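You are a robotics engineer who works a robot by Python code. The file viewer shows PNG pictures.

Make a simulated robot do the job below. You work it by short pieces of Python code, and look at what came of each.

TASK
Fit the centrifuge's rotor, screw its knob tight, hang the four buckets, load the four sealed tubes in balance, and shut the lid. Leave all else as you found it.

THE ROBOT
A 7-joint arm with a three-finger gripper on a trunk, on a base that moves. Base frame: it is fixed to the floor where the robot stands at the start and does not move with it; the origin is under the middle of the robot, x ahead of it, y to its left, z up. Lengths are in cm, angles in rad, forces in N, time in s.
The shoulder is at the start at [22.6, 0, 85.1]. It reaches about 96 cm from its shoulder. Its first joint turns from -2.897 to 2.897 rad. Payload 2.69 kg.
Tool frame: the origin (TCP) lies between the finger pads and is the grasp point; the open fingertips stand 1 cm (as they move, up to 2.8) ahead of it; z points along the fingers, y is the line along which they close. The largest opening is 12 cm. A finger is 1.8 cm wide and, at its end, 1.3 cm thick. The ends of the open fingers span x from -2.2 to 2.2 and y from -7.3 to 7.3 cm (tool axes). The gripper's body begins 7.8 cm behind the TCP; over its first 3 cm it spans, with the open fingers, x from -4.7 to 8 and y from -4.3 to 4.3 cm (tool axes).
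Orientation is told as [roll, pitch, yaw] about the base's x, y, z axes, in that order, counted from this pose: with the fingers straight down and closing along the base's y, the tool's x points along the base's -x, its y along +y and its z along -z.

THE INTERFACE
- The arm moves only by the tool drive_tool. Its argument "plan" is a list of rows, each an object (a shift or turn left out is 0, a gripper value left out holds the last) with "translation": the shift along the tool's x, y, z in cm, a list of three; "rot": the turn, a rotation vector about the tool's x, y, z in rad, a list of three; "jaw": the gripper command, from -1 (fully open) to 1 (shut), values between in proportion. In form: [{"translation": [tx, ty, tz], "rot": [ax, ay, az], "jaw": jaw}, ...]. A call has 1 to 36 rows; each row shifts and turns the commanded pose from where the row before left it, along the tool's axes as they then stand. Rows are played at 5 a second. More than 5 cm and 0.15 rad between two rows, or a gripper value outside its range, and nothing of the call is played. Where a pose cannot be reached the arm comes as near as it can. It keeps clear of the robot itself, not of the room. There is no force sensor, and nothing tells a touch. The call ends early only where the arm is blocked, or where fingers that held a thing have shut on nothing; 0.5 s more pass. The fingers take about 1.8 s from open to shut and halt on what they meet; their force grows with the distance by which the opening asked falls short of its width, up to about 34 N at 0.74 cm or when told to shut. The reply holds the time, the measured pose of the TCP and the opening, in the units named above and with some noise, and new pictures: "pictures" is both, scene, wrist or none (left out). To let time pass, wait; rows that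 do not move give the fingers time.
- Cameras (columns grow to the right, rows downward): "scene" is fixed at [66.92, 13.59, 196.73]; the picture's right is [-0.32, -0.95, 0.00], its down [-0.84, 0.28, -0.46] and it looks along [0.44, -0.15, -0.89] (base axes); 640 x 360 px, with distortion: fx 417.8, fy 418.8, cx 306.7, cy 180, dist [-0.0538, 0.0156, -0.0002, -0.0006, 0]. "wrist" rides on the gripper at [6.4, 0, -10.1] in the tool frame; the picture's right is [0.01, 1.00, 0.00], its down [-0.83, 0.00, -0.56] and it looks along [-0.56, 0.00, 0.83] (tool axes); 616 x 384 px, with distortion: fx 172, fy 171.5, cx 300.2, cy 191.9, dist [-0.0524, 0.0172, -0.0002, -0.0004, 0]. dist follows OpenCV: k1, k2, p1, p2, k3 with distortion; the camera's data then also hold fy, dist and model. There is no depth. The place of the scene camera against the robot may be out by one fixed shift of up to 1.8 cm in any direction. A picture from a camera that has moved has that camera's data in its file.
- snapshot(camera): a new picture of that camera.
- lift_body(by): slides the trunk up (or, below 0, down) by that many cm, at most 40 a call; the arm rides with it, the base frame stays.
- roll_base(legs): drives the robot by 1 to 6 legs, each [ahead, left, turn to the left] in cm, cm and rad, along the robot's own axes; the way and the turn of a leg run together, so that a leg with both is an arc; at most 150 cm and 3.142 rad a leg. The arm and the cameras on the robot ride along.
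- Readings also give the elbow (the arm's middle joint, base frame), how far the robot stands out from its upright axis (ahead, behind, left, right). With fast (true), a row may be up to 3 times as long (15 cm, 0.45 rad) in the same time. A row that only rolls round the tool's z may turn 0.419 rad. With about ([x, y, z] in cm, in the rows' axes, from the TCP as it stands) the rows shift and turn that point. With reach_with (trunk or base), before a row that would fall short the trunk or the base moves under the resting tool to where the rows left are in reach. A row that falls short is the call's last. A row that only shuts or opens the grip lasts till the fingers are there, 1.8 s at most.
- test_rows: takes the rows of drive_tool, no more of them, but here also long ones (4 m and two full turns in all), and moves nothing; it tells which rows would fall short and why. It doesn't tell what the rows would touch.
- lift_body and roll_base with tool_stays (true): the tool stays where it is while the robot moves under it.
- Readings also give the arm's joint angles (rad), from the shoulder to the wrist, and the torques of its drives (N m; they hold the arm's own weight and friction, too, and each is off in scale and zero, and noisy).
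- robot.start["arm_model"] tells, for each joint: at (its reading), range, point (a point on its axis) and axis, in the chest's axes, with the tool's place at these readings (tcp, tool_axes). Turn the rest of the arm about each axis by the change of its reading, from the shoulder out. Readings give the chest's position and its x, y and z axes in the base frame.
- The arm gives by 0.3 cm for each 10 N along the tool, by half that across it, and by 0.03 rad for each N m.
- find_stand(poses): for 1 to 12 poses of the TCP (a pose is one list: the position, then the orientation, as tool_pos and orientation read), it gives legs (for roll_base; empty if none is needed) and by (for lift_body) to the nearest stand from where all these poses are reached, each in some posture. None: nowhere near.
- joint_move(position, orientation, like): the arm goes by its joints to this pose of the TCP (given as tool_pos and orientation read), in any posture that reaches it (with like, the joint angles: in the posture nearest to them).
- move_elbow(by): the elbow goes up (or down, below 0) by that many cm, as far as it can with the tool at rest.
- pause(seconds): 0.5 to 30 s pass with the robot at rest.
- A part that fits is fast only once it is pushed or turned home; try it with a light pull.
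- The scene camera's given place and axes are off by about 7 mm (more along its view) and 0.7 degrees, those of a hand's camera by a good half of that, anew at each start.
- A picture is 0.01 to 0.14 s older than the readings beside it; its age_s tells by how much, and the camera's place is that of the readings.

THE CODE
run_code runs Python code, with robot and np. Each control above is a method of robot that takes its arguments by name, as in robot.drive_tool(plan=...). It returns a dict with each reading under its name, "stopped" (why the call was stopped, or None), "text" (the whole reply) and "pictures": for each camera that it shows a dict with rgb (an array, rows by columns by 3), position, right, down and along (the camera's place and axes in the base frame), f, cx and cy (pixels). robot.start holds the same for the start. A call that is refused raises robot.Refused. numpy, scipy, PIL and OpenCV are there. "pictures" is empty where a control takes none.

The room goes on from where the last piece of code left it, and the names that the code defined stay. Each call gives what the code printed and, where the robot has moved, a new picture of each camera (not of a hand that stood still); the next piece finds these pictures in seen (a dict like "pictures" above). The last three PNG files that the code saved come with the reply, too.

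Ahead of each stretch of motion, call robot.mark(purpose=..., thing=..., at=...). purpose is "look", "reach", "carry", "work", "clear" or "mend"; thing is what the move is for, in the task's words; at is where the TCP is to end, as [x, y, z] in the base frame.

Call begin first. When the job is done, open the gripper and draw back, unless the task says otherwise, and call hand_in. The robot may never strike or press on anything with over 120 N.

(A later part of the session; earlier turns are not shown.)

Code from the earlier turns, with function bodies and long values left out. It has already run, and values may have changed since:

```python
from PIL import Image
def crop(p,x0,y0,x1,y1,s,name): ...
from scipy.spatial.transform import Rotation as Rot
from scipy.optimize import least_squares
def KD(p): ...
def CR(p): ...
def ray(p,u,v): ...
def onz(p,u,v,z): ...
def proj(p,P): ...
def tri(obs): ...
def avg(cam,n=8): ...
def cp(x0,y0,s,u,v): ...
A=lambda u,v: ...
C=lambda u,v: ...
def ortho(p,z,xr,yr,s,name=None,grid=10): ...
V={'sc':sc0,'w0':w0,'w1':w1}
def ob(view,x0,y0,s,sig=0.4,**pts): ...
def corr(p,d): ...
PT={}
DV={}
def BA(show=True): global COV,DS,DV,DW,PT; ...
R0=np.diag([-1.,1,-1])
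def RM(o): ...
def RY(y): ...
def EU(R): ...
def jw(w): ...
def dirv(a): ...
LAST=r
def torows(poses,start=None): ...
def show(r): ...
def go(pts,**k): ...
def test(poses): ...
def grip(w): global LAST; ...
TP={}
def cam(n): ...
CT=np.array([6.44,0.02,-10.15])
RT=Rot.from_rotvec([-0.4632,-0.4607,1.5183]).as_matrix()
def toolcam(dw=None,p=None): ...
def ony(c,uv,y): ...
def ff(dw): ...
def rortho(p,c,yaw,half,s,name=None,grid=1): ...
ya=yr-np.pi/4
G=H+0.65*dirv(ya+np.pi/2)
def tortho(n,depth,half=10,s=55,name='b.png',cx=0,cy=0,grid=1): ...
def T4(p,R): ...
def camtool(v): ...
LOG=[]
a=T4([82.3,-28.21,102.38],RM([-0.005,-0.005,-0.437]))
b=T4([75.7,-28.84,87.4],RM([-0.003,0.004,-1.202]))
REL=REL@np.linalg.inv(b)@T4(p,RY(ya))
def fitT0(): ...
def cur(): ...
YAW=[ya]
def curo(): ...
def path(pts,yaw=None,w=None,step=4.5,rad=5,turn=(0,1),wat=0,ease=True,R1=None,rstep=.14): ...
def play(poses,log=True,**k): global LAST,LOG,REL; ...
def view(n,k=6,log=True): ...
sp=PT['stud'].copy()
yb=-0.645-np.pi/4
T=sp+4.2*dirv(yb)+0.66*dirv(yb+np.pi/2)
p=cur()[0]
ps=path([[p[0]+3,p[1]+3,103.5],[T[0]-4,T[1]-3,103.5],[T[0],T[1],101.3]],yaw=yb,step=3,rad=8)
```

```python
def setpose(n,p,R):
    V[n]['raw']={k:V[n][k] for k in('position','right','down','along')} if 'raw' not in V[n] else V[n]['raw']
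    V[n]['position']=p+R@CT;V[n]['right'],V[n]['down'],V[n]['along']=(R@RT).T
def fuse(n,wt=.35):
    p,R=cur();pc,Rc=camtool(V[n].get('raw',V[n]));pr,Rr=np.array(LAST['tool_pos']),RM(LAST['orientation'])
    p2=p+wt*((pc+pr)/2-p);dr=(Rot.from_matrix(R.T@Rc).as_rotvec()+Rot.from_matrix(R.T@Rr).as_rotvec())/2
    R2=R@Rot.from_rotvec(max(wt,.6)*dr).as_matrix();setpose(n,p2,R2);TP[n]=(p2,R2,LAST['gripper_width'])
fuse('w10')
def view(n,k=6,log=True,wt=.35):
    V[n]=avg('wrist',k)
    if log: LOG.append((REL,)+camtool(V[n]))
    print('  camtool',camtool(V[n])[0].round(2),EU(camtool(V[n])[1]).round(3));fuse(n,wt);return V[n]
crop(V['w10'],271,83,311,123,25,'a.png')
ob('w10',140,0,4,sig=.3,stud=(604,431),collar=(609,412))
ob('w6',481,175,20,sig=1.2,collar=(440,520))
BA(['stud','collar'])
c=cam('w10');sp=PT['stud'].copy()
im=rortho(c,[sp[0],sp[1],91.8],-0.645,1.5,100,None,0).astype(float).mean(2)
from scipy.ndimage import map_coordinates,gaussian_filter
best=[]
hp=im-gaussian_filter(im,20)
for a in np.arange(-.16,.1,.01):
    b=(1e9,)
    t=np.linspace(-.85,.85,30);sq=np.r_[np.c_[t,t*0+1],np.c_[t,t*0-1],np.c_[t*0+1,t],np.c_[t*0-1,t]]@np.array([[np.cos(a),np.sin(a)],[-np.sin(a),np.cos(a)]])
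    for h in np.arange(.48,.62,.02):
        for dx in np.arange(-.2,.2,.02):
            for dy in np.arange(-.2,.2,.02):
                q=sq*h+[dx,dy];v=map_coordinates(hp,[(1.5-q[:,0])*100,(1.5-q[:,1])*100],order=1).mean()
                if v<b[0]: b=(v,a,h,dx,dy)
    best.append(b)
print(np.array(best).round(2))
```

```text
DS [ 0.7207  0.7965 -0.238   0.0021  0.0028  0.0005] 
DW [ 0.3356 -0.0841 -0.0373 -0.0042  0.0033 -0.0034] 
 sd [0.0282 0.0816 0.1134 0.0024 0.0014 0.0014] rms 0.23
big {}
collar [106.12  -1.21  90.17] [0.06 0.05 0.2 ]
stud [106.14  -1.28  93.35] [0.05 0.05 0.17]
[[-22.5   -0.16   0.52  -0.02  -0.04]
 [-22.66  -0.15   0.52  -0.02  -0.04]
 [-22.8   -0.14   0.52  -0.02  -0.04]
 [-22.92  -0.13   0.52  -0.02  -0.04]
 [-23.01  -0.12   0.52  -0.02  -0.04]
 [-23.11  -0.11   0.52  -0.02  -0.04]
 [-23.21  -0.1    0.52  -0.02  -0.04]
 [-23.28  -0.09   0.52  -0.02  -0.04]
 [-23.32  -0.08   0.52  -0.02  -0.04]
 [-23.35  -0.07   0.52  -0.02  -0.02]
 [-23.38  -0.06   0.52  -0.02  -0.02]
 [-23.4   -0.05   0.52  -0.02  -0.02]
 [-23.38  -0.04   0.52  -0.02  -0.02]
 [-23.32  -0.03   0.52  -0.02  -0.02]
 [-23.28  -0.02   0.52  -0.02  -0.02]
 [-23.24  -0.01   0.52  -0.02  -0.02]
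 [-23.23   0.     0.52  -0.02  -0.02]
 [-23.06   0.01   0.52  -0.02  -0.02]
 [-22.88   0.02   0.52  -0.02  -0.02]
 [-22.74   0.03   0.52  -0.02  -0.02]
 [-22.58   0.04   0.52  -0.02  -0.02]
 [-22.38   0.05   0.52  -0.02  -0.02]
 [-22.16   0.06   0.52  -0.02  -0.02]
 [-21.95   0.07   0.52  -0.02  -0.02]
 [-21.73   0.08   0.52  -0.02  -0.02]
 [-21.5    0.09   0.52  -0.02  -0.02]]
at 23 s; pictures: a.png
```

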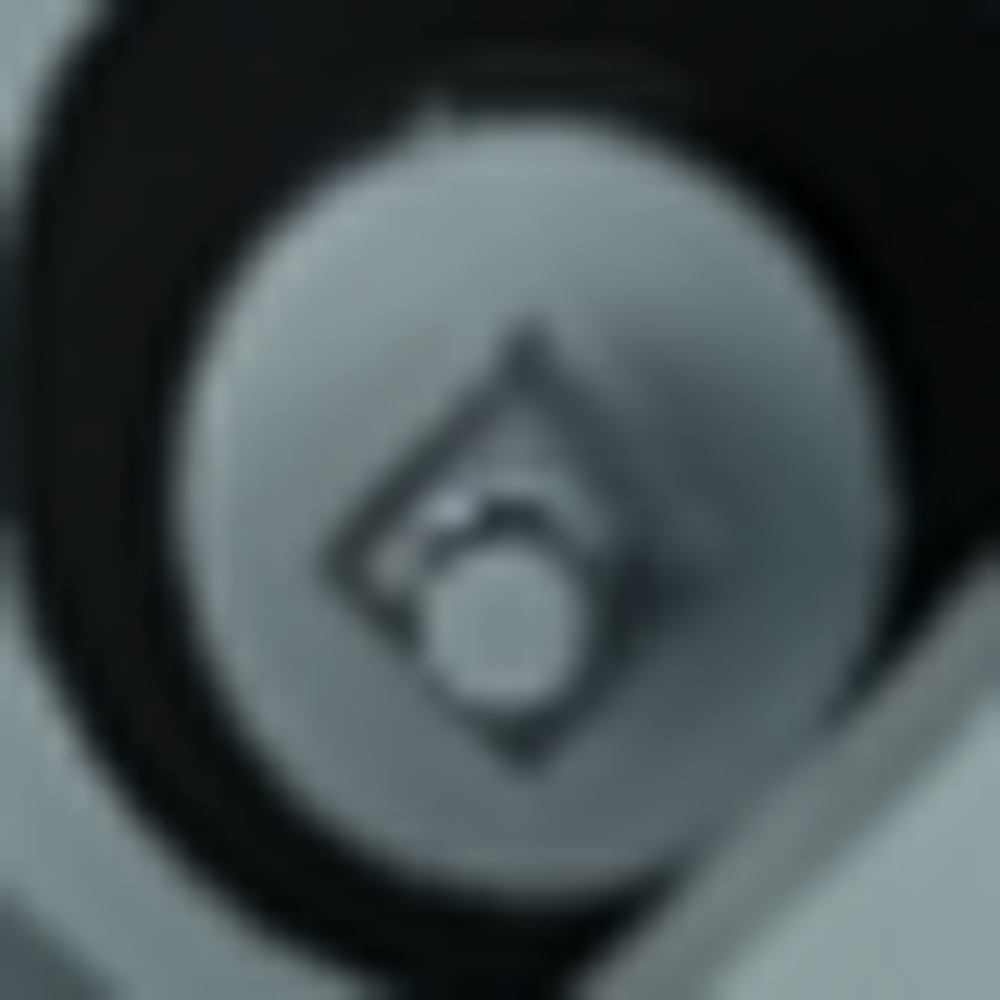

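```python
ys=-0.695;yb=ys-np.pi/4
sp=np.array([106.13,-1.25,0])
off=cur()[0]-TP['w10'][0];off[2]=0
T=sp+0.66*dirv(yb+np.pi/2)+off
ps=path([[T[0],T[1],99],[T[0],T[1],94.2]],yaw=yb,step=1.3,rad=2.5,turn=(0,.5))
play(ps)
view('w11',10);crop(V['w11'],140,20,460,280,4,'a.png');tortho('w11',.63,2,200,cy=-.66);
```

```text
t 24.9 pos [106.72, -1.17, 94.16] ori [-0.002, 0.0, -1.482] w 9.7 stop None 
  q [0.173, 1.895, -1.447, 1.707, -1.23, 1.644, -0.749] tq [0.24, 16.7, 11.06, -3.13, 0.2, -0.06, -0.07] elb [82.45, -27.15, 113.9]
  err [-0.1  -0.02 -0.04] rows 8 est [106.81  -1.15  94.19] [-0.   -0.   -1.48]
  camtool [106.66  -1.05  94.16] [-0.002 -0.    -1.482]
at 25 s; pictures: scene, wrist, a.png, b.png
```

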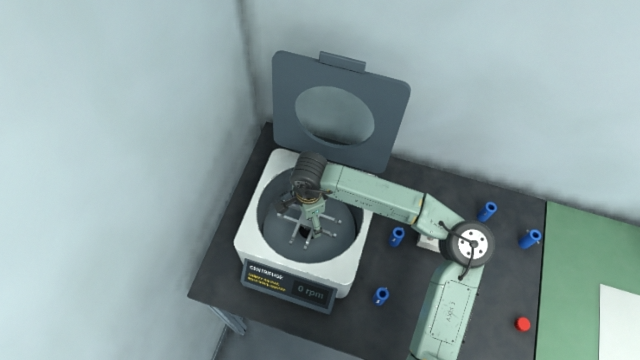

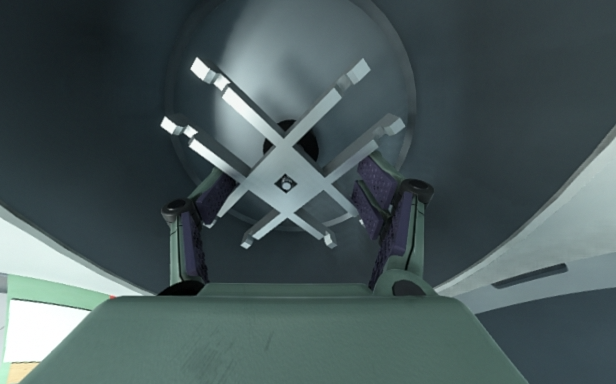

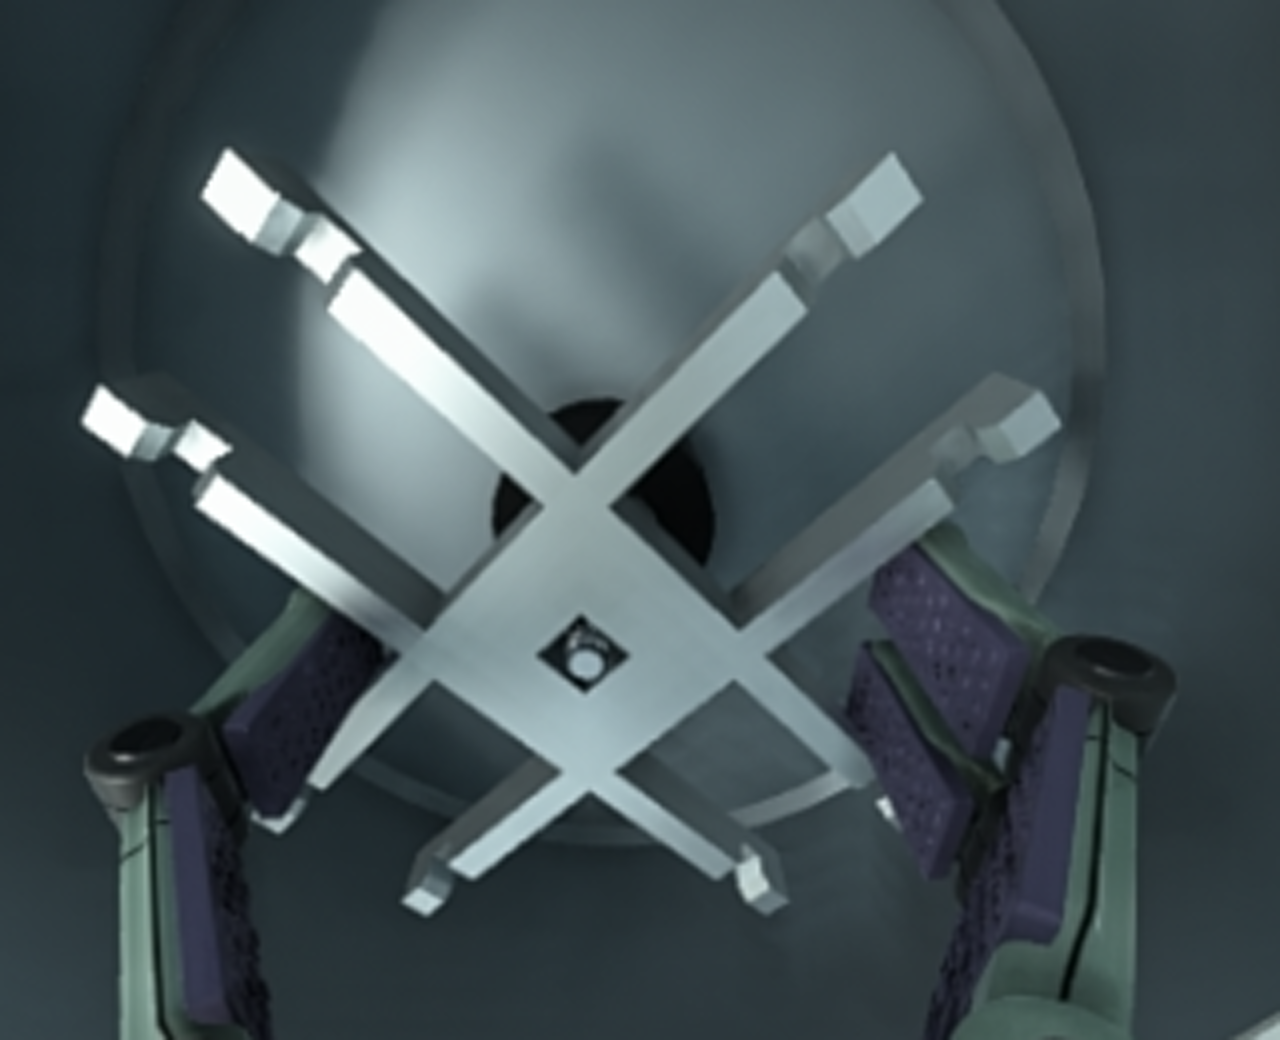

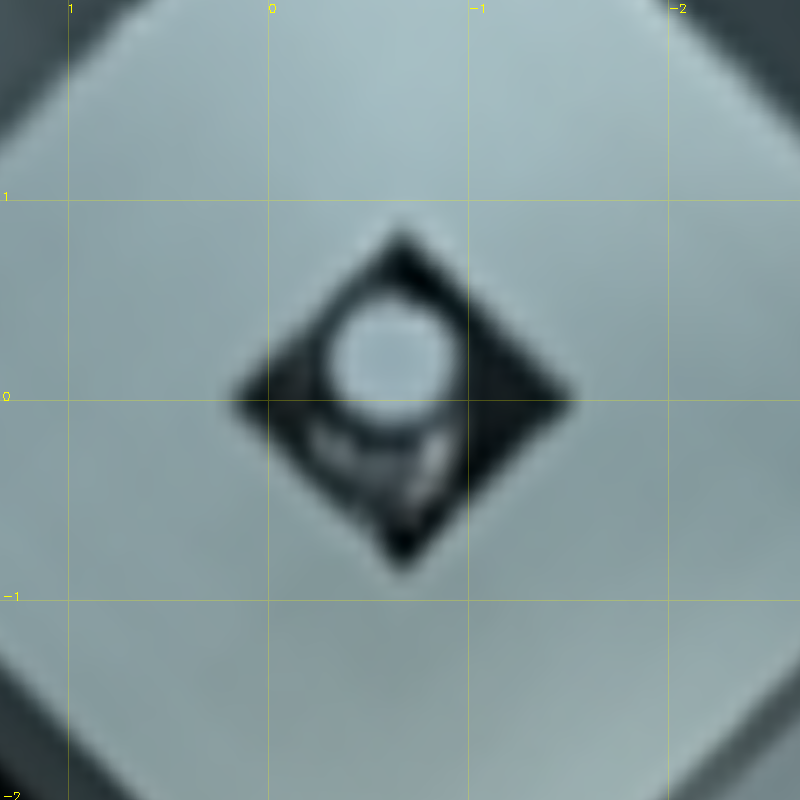

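```python
def edges(v,uv,nrm,rng=3,pol=0,chan=None,thr=3):
    g=v['rgb'].astype(float);g=g.mean(2) if chan is None else g@np.array(chan,float)
    t=np.arange(-rng-1,rng+1.01,.25);Q=uv[:,None]+t[None,:,None]*nrm[:,None]
    pr=map_coordinates(g,[Q[...,1],Q[...,0]],order=3,mode='nearest');d=pr[:,4:]-pr[:,:-4];tt=t[2:-2]
    d=np.abs(d) if pol==0 else d*pol
    i=d.argmax(1);ok=(i>0)&(i<len(tt)-1)&(d.max(1)>thr)&(uv[:,0]>3)&(uv[:,1]>3)&(uv[:,0]<g.shape[1]-4)&(uv[:,1]<g.shape[0]-4);i=np.clip(i,1,len(tt)-2);k=np.arange(len(i))
    a,b,c=d[k,i-1],d[k,i],d[k,i+1];s=tt[i]+.25*.5*(a-c)/np.minimum(a-2*b+c,-1e-9)
    return uv+np.clip(s,-rng-1,rng+1)[:,None]*nrm,ok
def circ(c,r,a): return np.array(c,float)+r*np.c_[np.cos(a),np.sin(a),0*a]
def fitcirc(v,c,r,rng=4,pol=0,chan=None,arcs=None,thr=3,draw=None):
    c=np.array(c,float);a=np.linspace(0,2*np.pi,180,endpoint=False) if arcs is None else arcs
    for it,rg in enumerate((rng,max(2,rng/2),1.5)):
        uv=proj(v,circ(c,r,a));tg=proj(v,circ(c,r,a+.001))-uv;n=np.c_[tg[:,1],-tg[:,0]];n/=np.linalg.norm(n,axis=1)[:,None]
        n*=np.sign(((proj(v,circ(c,r*1.01,a))-uv)*n).sum(1))[:,None]
        e,ok=edges(v,uv,n,rg,pol,chan,thr);P=np.array([onz(v,*q,c[2]) for q in e[ok]])
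        s=least_squares(lambda x:np.hypot(P[:,0]-x[0],P[:,1]-x[1])-x[2],[c[0],c[1],r],loss='cauchy',f_scale=.1 if it==0 else .03);c[:2]=s.x[:2];r=s.x[2]
    return c,round(r,3),int((abs(s.fun)<.05).sum())
ims=[rortho(cam(n),[106.13,-1.25,84],ys,15,25,None,5) for n in('w10','w11')]
Image.fromarray(np.clip(np.hstack(ims)*1.6,0,255).astype(np.uint8)).save('a.png')
for n in('w1','w10','w11'):
    print(n,cam(n)['position'],fitcirc(cam(n),[106.13,-1.25,84],3.2,pol=1),fitcirc(cam(n),[106.13,-1.25,84],13.7,rng=6,pol=-1,thr=1.5))
    if n!='w11':print('  rim',fitcirc(cam(n),[106.13,-1.25,98],13.3,rng=6,pol=1,thr=10))
for n in ('sc','w6'):print(n,'rim',fitcirc(cam(n),[106.13,-1.25,98],13.3,rng=6,pol=1,thr=10))
ob('w11',140,20,4,sig=.3,stud=(586,663));BA(['stud','collar']);print(DV['w10'],DV['w11'],DV['w6'])
```

```text
w1 [ 87.65440413  -5.86691419 127.17216143] (array([106.58180604,  -1.1165939 ,  84.        ]), np.float64(3.207), 57) (array([107.11076879,  -0.97742597,  84.        ]), np.float64(13.647), 41)
  rim (array([105.7592191 ,  -1.30833515,  98.        ]), np.float64(13.513), 132)
w10 [106.67455909   1.16155815 111.44518333] (array([106.07868473,  -1.53616793,  84.        ]), np.float64(3.284), 134) (array([106.65210197,  -1.11335561,  84.        ]), np.float64(13.697), 42)
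  rim (array([106.09235496,  -1.24625583,  98.        ]), np.float64(13.293), 67)
w11 [106.53997045   5.41062461 104.30835439] (array([106.08818743,  -2.0393979 ,  84.        ]), np.float64(3.434), 40) (array([106.1216863 ,  -1.86393401,  84.        ]), np.float64(14.548), 79)
sc rim (array([105.80978187,  -1.23339923,  98.        ]), np.float64(13.625), 153)
w6 rim (array([105.28162762,  -2.28139081,  98.        ]), np.float64(12.939), 66)
DS [ 0.7685  0.7694 -0.2297  0.0024  0.0026  0.0015] 
DW [ 0.3275 -0.1051 -0.0432 -0.006   0.0037 -0.0025] 
 sd [0.0279 0.081  0.1136 0.0022 0.0014 0.0013] rms 0.24
big {}
collar [106.13  -1.25  90.27] [0.05 0.05 0.2 ]
stud [106.15  -1.32  93.49] [0.04 0.04 0.16]
[-0.02371484  0.00460927  0.00080753 -0.00002657 -0.00025202 -0.00013076] [-0.00287038 -0.03784748 -0.00135353  0.00027462 -0.00002334  0.00002096] [-0.02467253  0.00514915 -0.05227929  0.00004357 -0.00044646  0.00015115]
at 25 s; pictures: a.png
```

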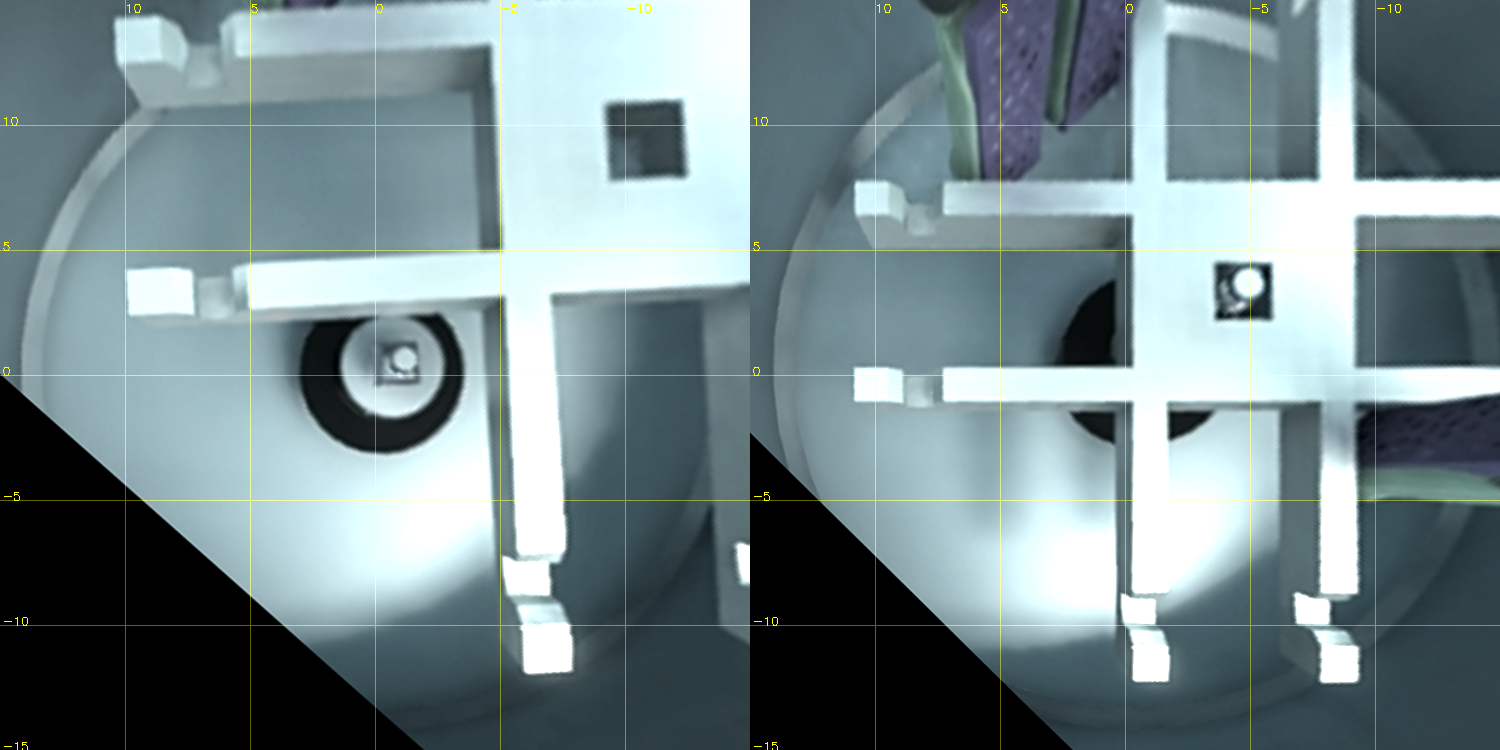

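```python
def fwd(): return dirv(curo()[2])
def left(): return dirv(curo()[2]+np.pi/2)
p=cur()[0]+.13*fwd()+.04*left()
play([(np.r_[p[:2],z],RY(yb),None) for z in(94.1,93.8,93.45,93.1)])
view('w12',10);crop(V['w12'],140,20,460,280,4,'a.png');tortho('w12',.63,2.5,160,cy=-.66);
```

```text
t 25.9 pos [106.89, -1.44, 93.17] ori [0.0, 0.001, -1.48] w 9.7 stop None 
  q [0.18, 1.883, -1.459, 1.716, -1.243, 1.63, -0.75] tq [1.27, 15.41, 10.01, -2.75, -0.08, 0.41, 0.03] elb [82.12, -27.67, 113.16]
  err [ 0.05 -0.18  0.07] rows 4 est [106.85  -1.28  93.11] [ 0.     0.    -1.481]
  camtool [106.8   -1.21  93.27] [-0.001  0.002 -1.477]
at 26 s; pictures: scene, wrist, a.png, b.png
```

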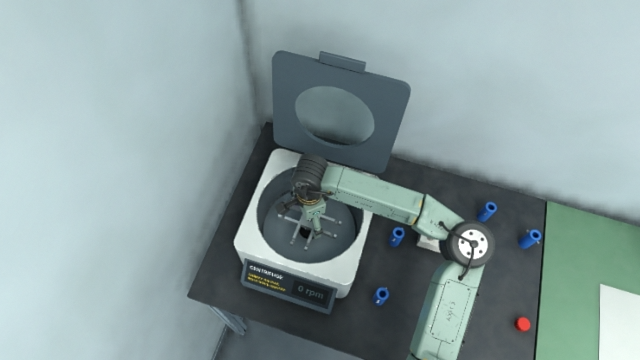

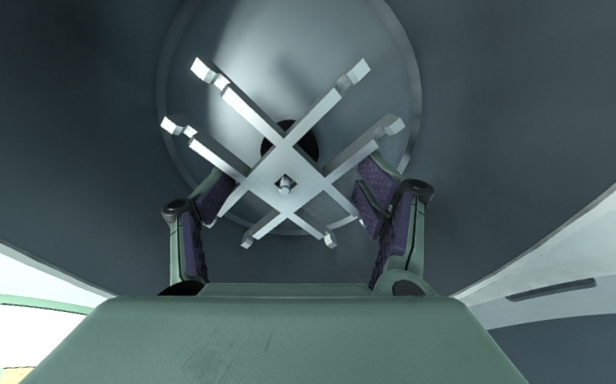

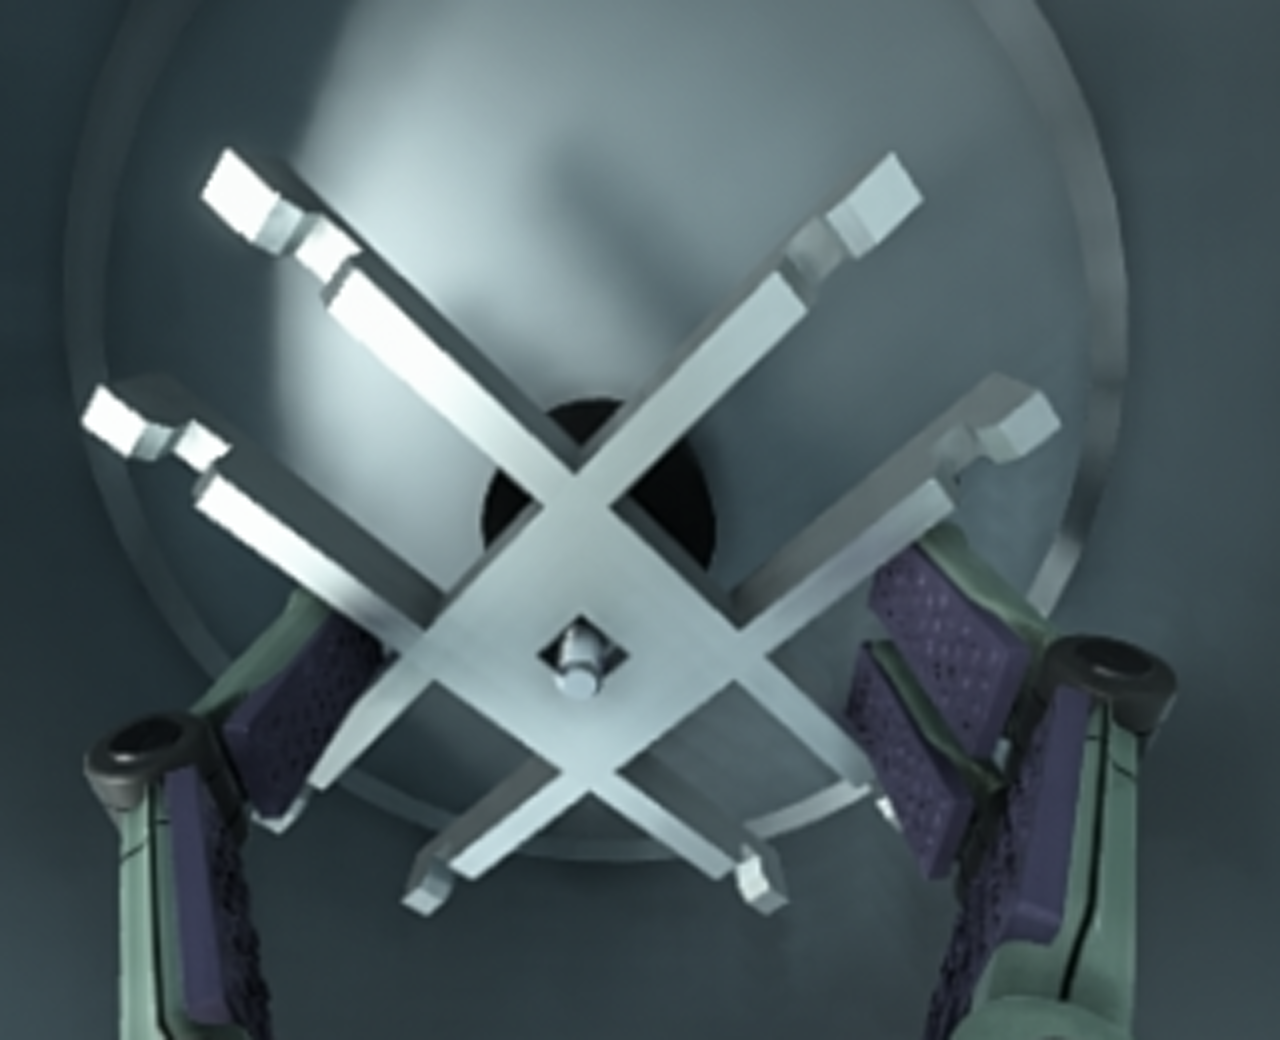

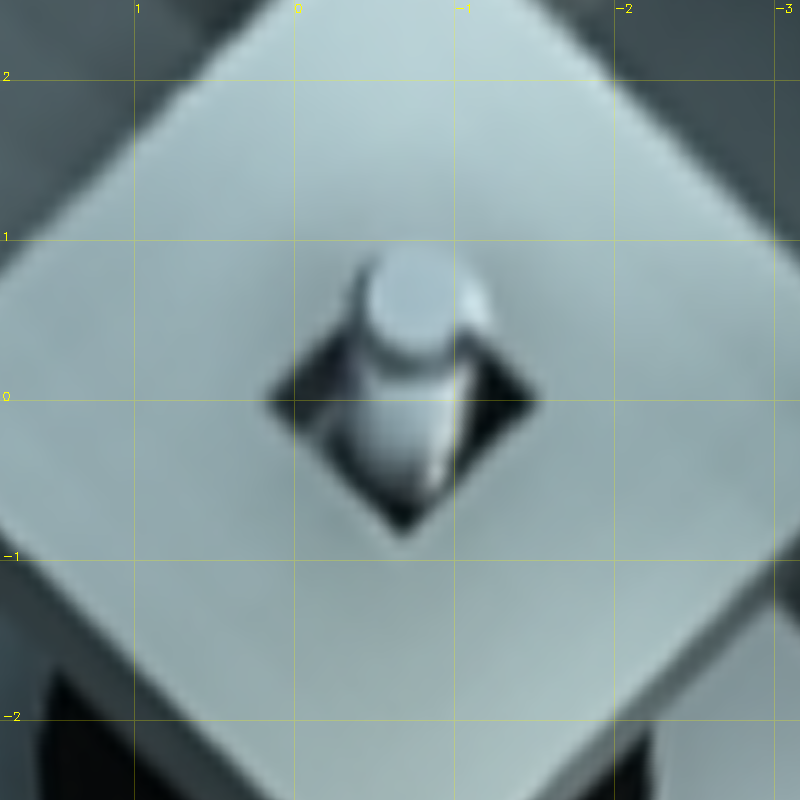

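```python
p=cur()[0]
play([(np.r_[p[:2],z],RY(yb),None) for z in(92.8,92.5,92.25)],log=False)
view('w13',10,log=False,wt=.8);crop(V['w13'],140,20,460,280,4,'a.png');tortho('w13',.63,2.5,160,cy=-.66);
```

```text
t 26.7 pos [106.77, -1.26, 92.56] ori [0.0, 0.0, -1.48] w 9.7 stop None 
  q [0.176, 1.876, -1.468, 1.721, -1.253, 1.623, -0.749] tq [0.51, 13.07, 7.15, -1.85, -0.06, -0.12, 0.1] elb [82.38, -27.51, 113.38]
  err [-0.07  0.01  0.31] rows 3 est [106.84  -1.27  92.25] [ 0.    0.   -1.48]
  camtool [106.76  -1.29  92.68] [-0.    -0.    -1.479]
at 27 s; pictures: scene, wrist, a.png, b.png
```

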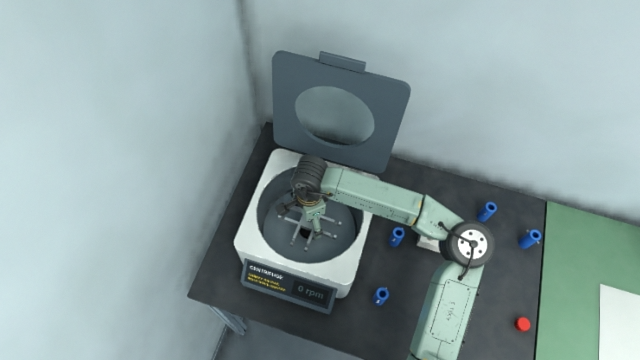

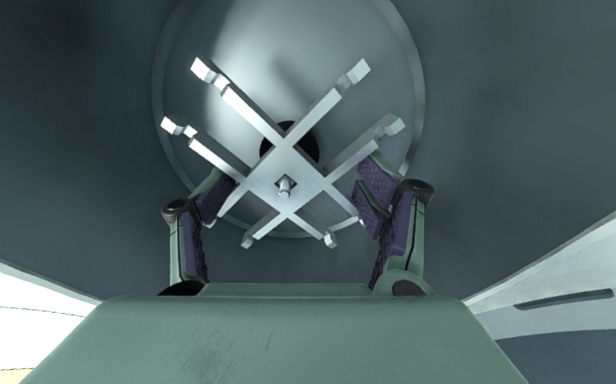

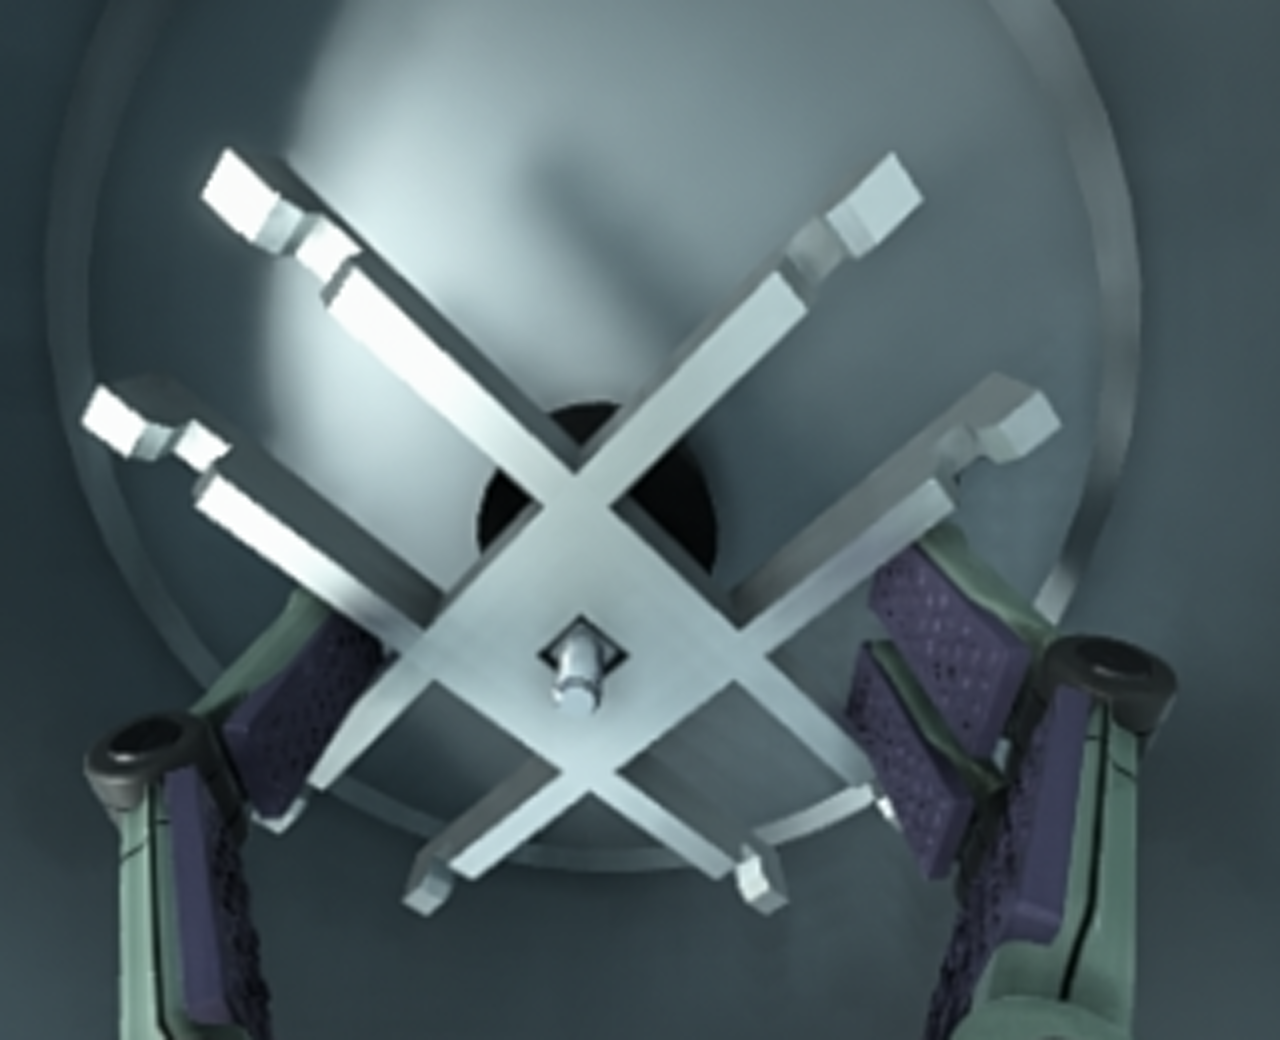

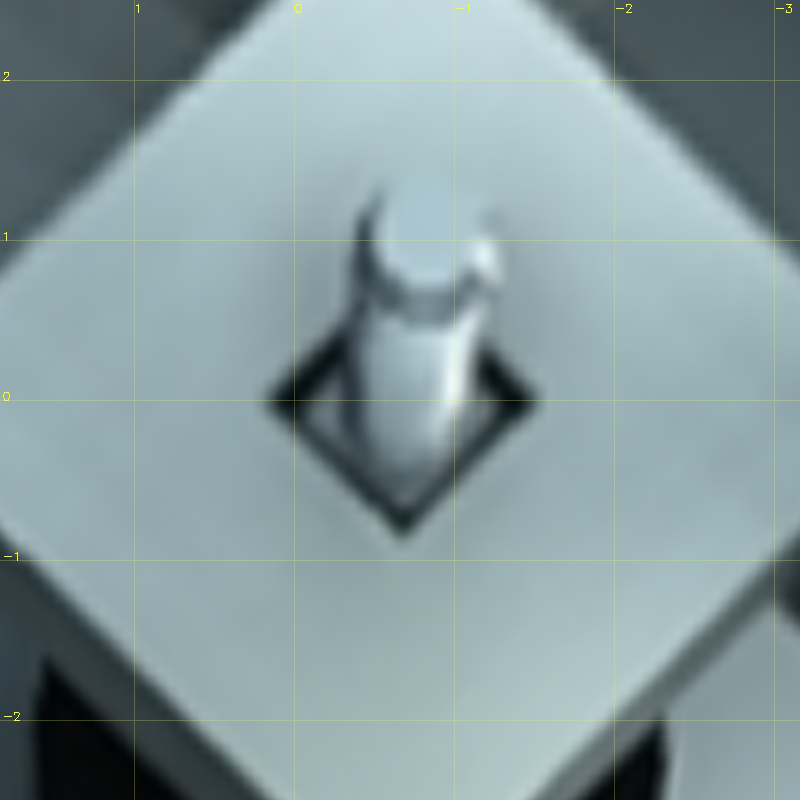

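```python
p=cur()[0]
robot.mark(purpose='clear',thing='rotor',at=[float(p[0]),float(p[1]),101.0])
grip(11.0)
go([[p[0],p[1],99.5]],yaw=yb,step=3)
view('w14',8);rortho(cam('w14'),[106.14,-1.33,91.95],ys,10,55,'a.png')
for n in('w1','w2','w5','w6'): print(n,fitcirc(cam(n),PT['knob'],1.8,rng=2,pol=-1,chan=[1,-.5,-.5]))
```

```text
t 27.5 pos [107.02, -1.32, 92.26] ori [0.003, 0.0, -1.48] w 11.0 stop None 
  q [0.178, 1.873, -1.473, 1.724, -1.26, 1.616, -0.747] tq [-0.02, 16.0, 9.91, -2.59, 0.1, -0.08, 0.0] elb [82.74, -27.91, 112.85]
t 28.9 pos [106.96, -1.4, 99.41] ori [0.001, 0.0, -1.482] w 11.0 stop None 
  q [0.166, 1.958, -1.382, 1.63, -1.169, 1.721, -0.782] tq [-0.33, 16.22, 9.83, -3.63, 0.14, -0.01, -0.05] elb [81.68, -26.74, 116.12]
  err [ 0.12 -0.13 -0.09] rows 5 est [106.86  -1.28  99.49] [-0.    -0.    -1.481]
  camtool [106.81  -1.27  99.52] [ 0.001  0.    -1.48 ]
w1 (array([ 63.34846367, -46.1511894 ,  84.25293189]), np.float64(1.624), 107)
w2 (array([ 63.2967983 , -46.10840853,  84.25293189]), np.float64(1.595), 127)
w5 (array([ 63.16536962, -46.29596761,  84.25293189]), np.float64(1.597), 134)
w6 (array([ 63.29380724, -46.23027279,  84.25293189]), np.float64(1.606), 126)
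at 29 s; pictures: scene, wrist, a.png
```

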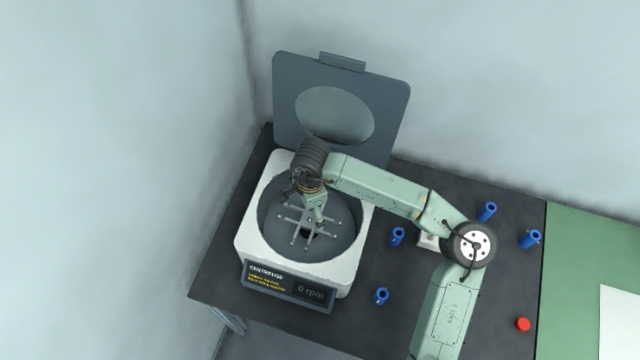

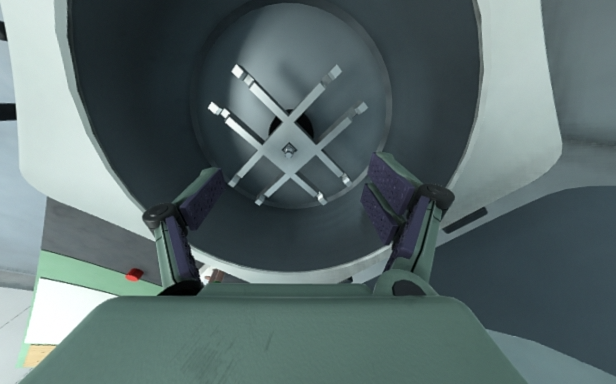

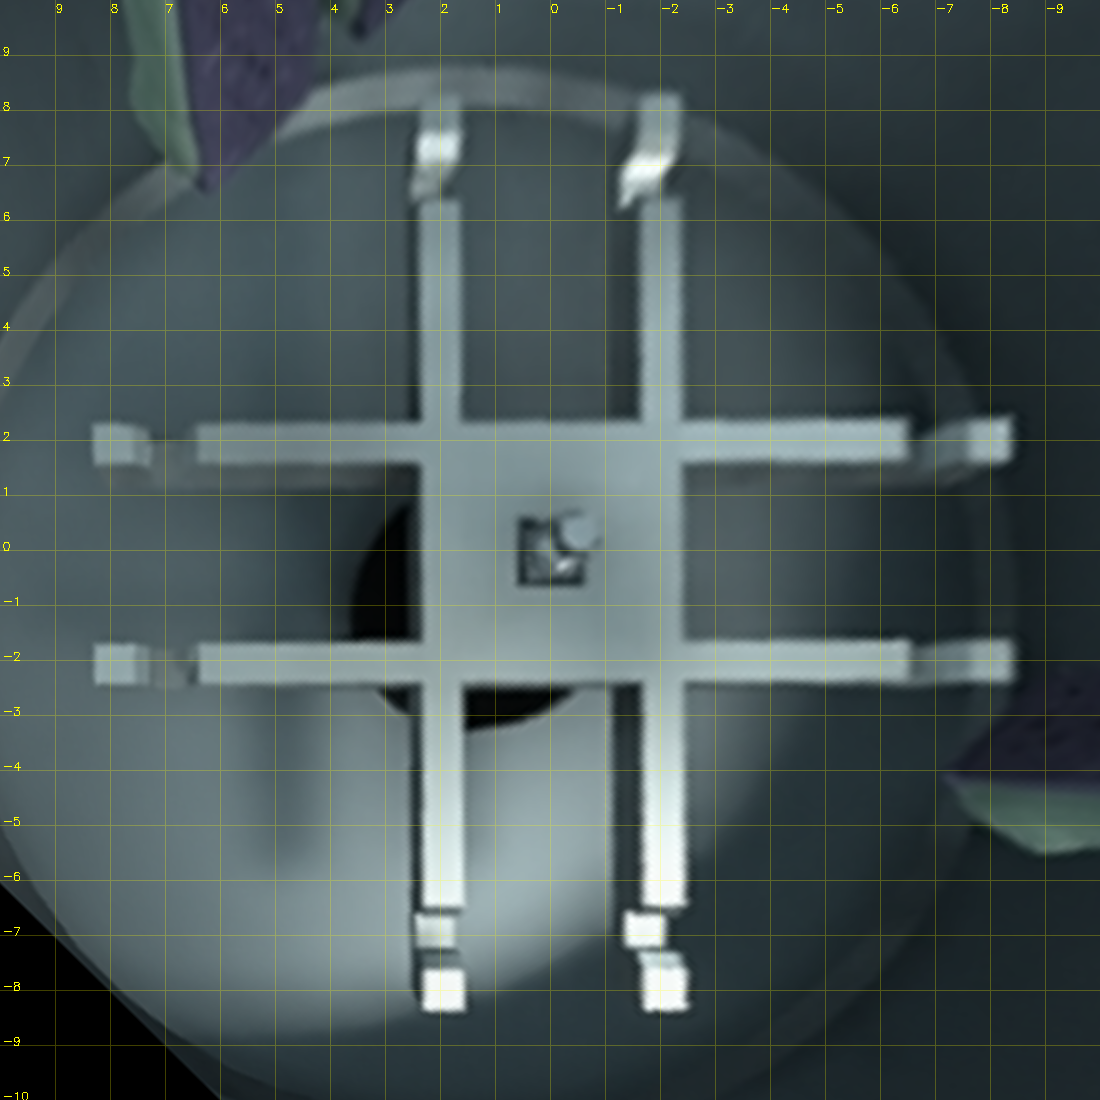

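```python
SP=np.array([106.10,-1.33,92.0]);K=np.array([63.3,-46.15,84.25])
robot.mark(purpose='reach',thing='knob',at=[63.3,-46.15,85.2])
p=cur()[0];yk=-1.1
ps=path([[p[0]-1,p[1]-1,104],[K[0]+8,K[1]+8,103],[K[0],K[1],94],[K[0],K[1],88.2]],yaw=yk,w=5.6,rad=7)
test(ps);play(ps)
view('w15',6);crop(V['w15'],200,70,400,270,5,'a.png')
print(fitcirc(cam('w15'),K,1.6,rng=2,pol=-1,chan=[1,-.5,-.5]))
tortho('w15',cur()[0][2]-K[2],4,110);
```

```text
every row is in reach
t 33.2 pos [63.3, -46.06, 88.09] ori [0.002, 0.002, -1.106] w 5.59 stop None 
  q [1.812, 1.751, -1.414, 2.061, -1.335, 1.625, -2.421] tq [0.0, 13.37, 9.7, -1.51, 0.04, -0.1, 0.04] elb [31.32, -29.62, 109.06]
  err [ 0.    0.09 -0.11] rows 19 est [ 63.29 -46.13  88.18] [ 0.   0.  -1.1]
  camtool [ 63.12 -46.04  88.18] [ 0.     0.003 -1.104]
(array([ 63.16175332, -46.29816526,  84.25      ]), np.float64(1.637), 149)
at 33 s; pictures: scene, wrist, a.png, b.png
```

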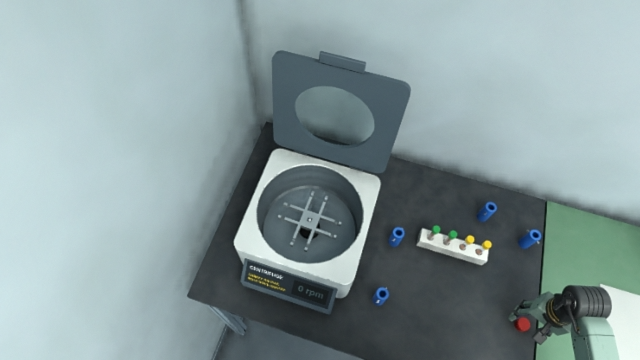

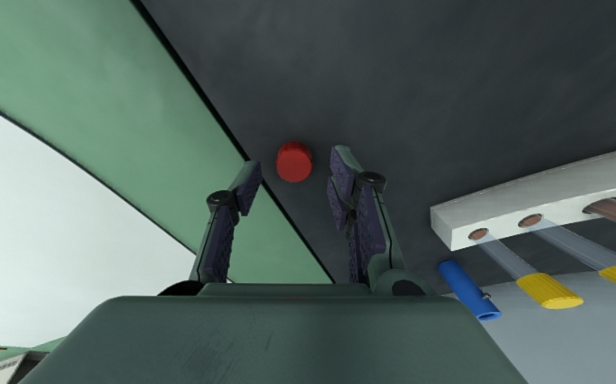

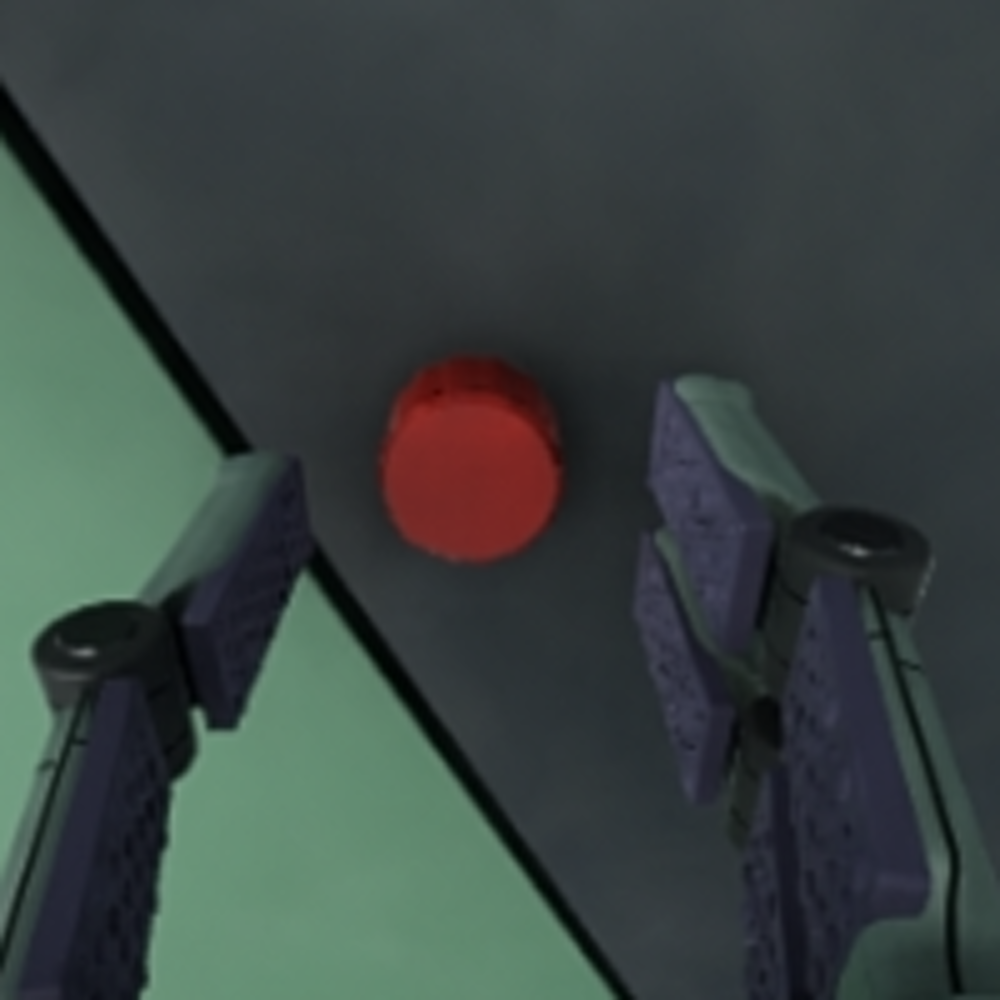

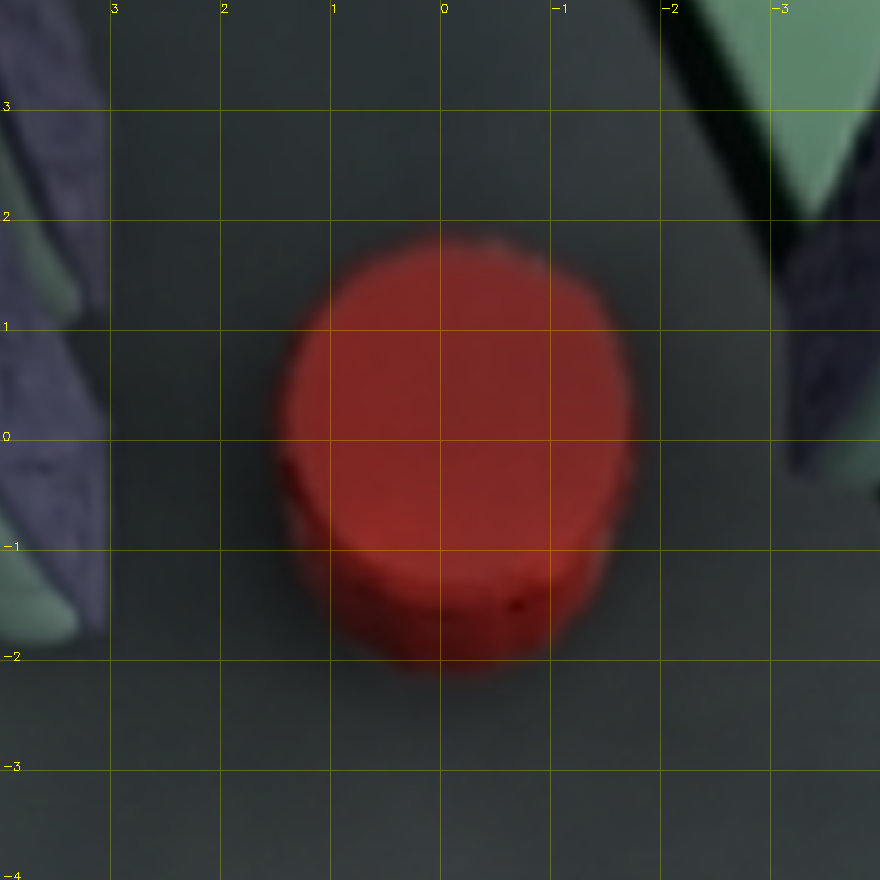

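```python
p=cur()[0]+.18*fwd()-.15*left();p[2]=85.2
go([p],yaw=yk,w=4.6,step=2)
grip(0)
view('w16',6);crop(V['w16'],200,70,400,270,5,'a.png')
tortho('w16',cur()[0][2]-K[2],4,110);
```

```text
t 34.2 pos [63.23, -46.33, 85.16] ori [0.002, 0.004, -1.106] w 4.61 stop None 
  q [1.81, 1.716, -1.47, 2.073, -1.393, 1.59, -2.419] tq [0.38, 13.68, 10.25, -1.05, 0.06, -0.1, -0.05] elb [31.01, -29.91, 107.37]
  err [ 0.01  0.02 -0.04] rows 3 est [ 63.22 -46.34  85.19] [ 0.   0.  -1.1]
t 35.2 pos [63.23, -46.31, 85.18] ori [0.002, 0.002, -1.106] w 3.33 stop None 
  q [1.81, 1.716, -1.47, 2.073, -1.393, 1.59, -2.419] tq [-0.18, 13.64, 9.58, -1.44, 0.14, -0.05, -0.02] elb [31.01, -29.91, 107.37]
  camtool [ 63.15 -46.29  85.15] [ 0.     0.003 -1.103]
at 35 s; pictures: scene, wrist, a.png, b.png
```

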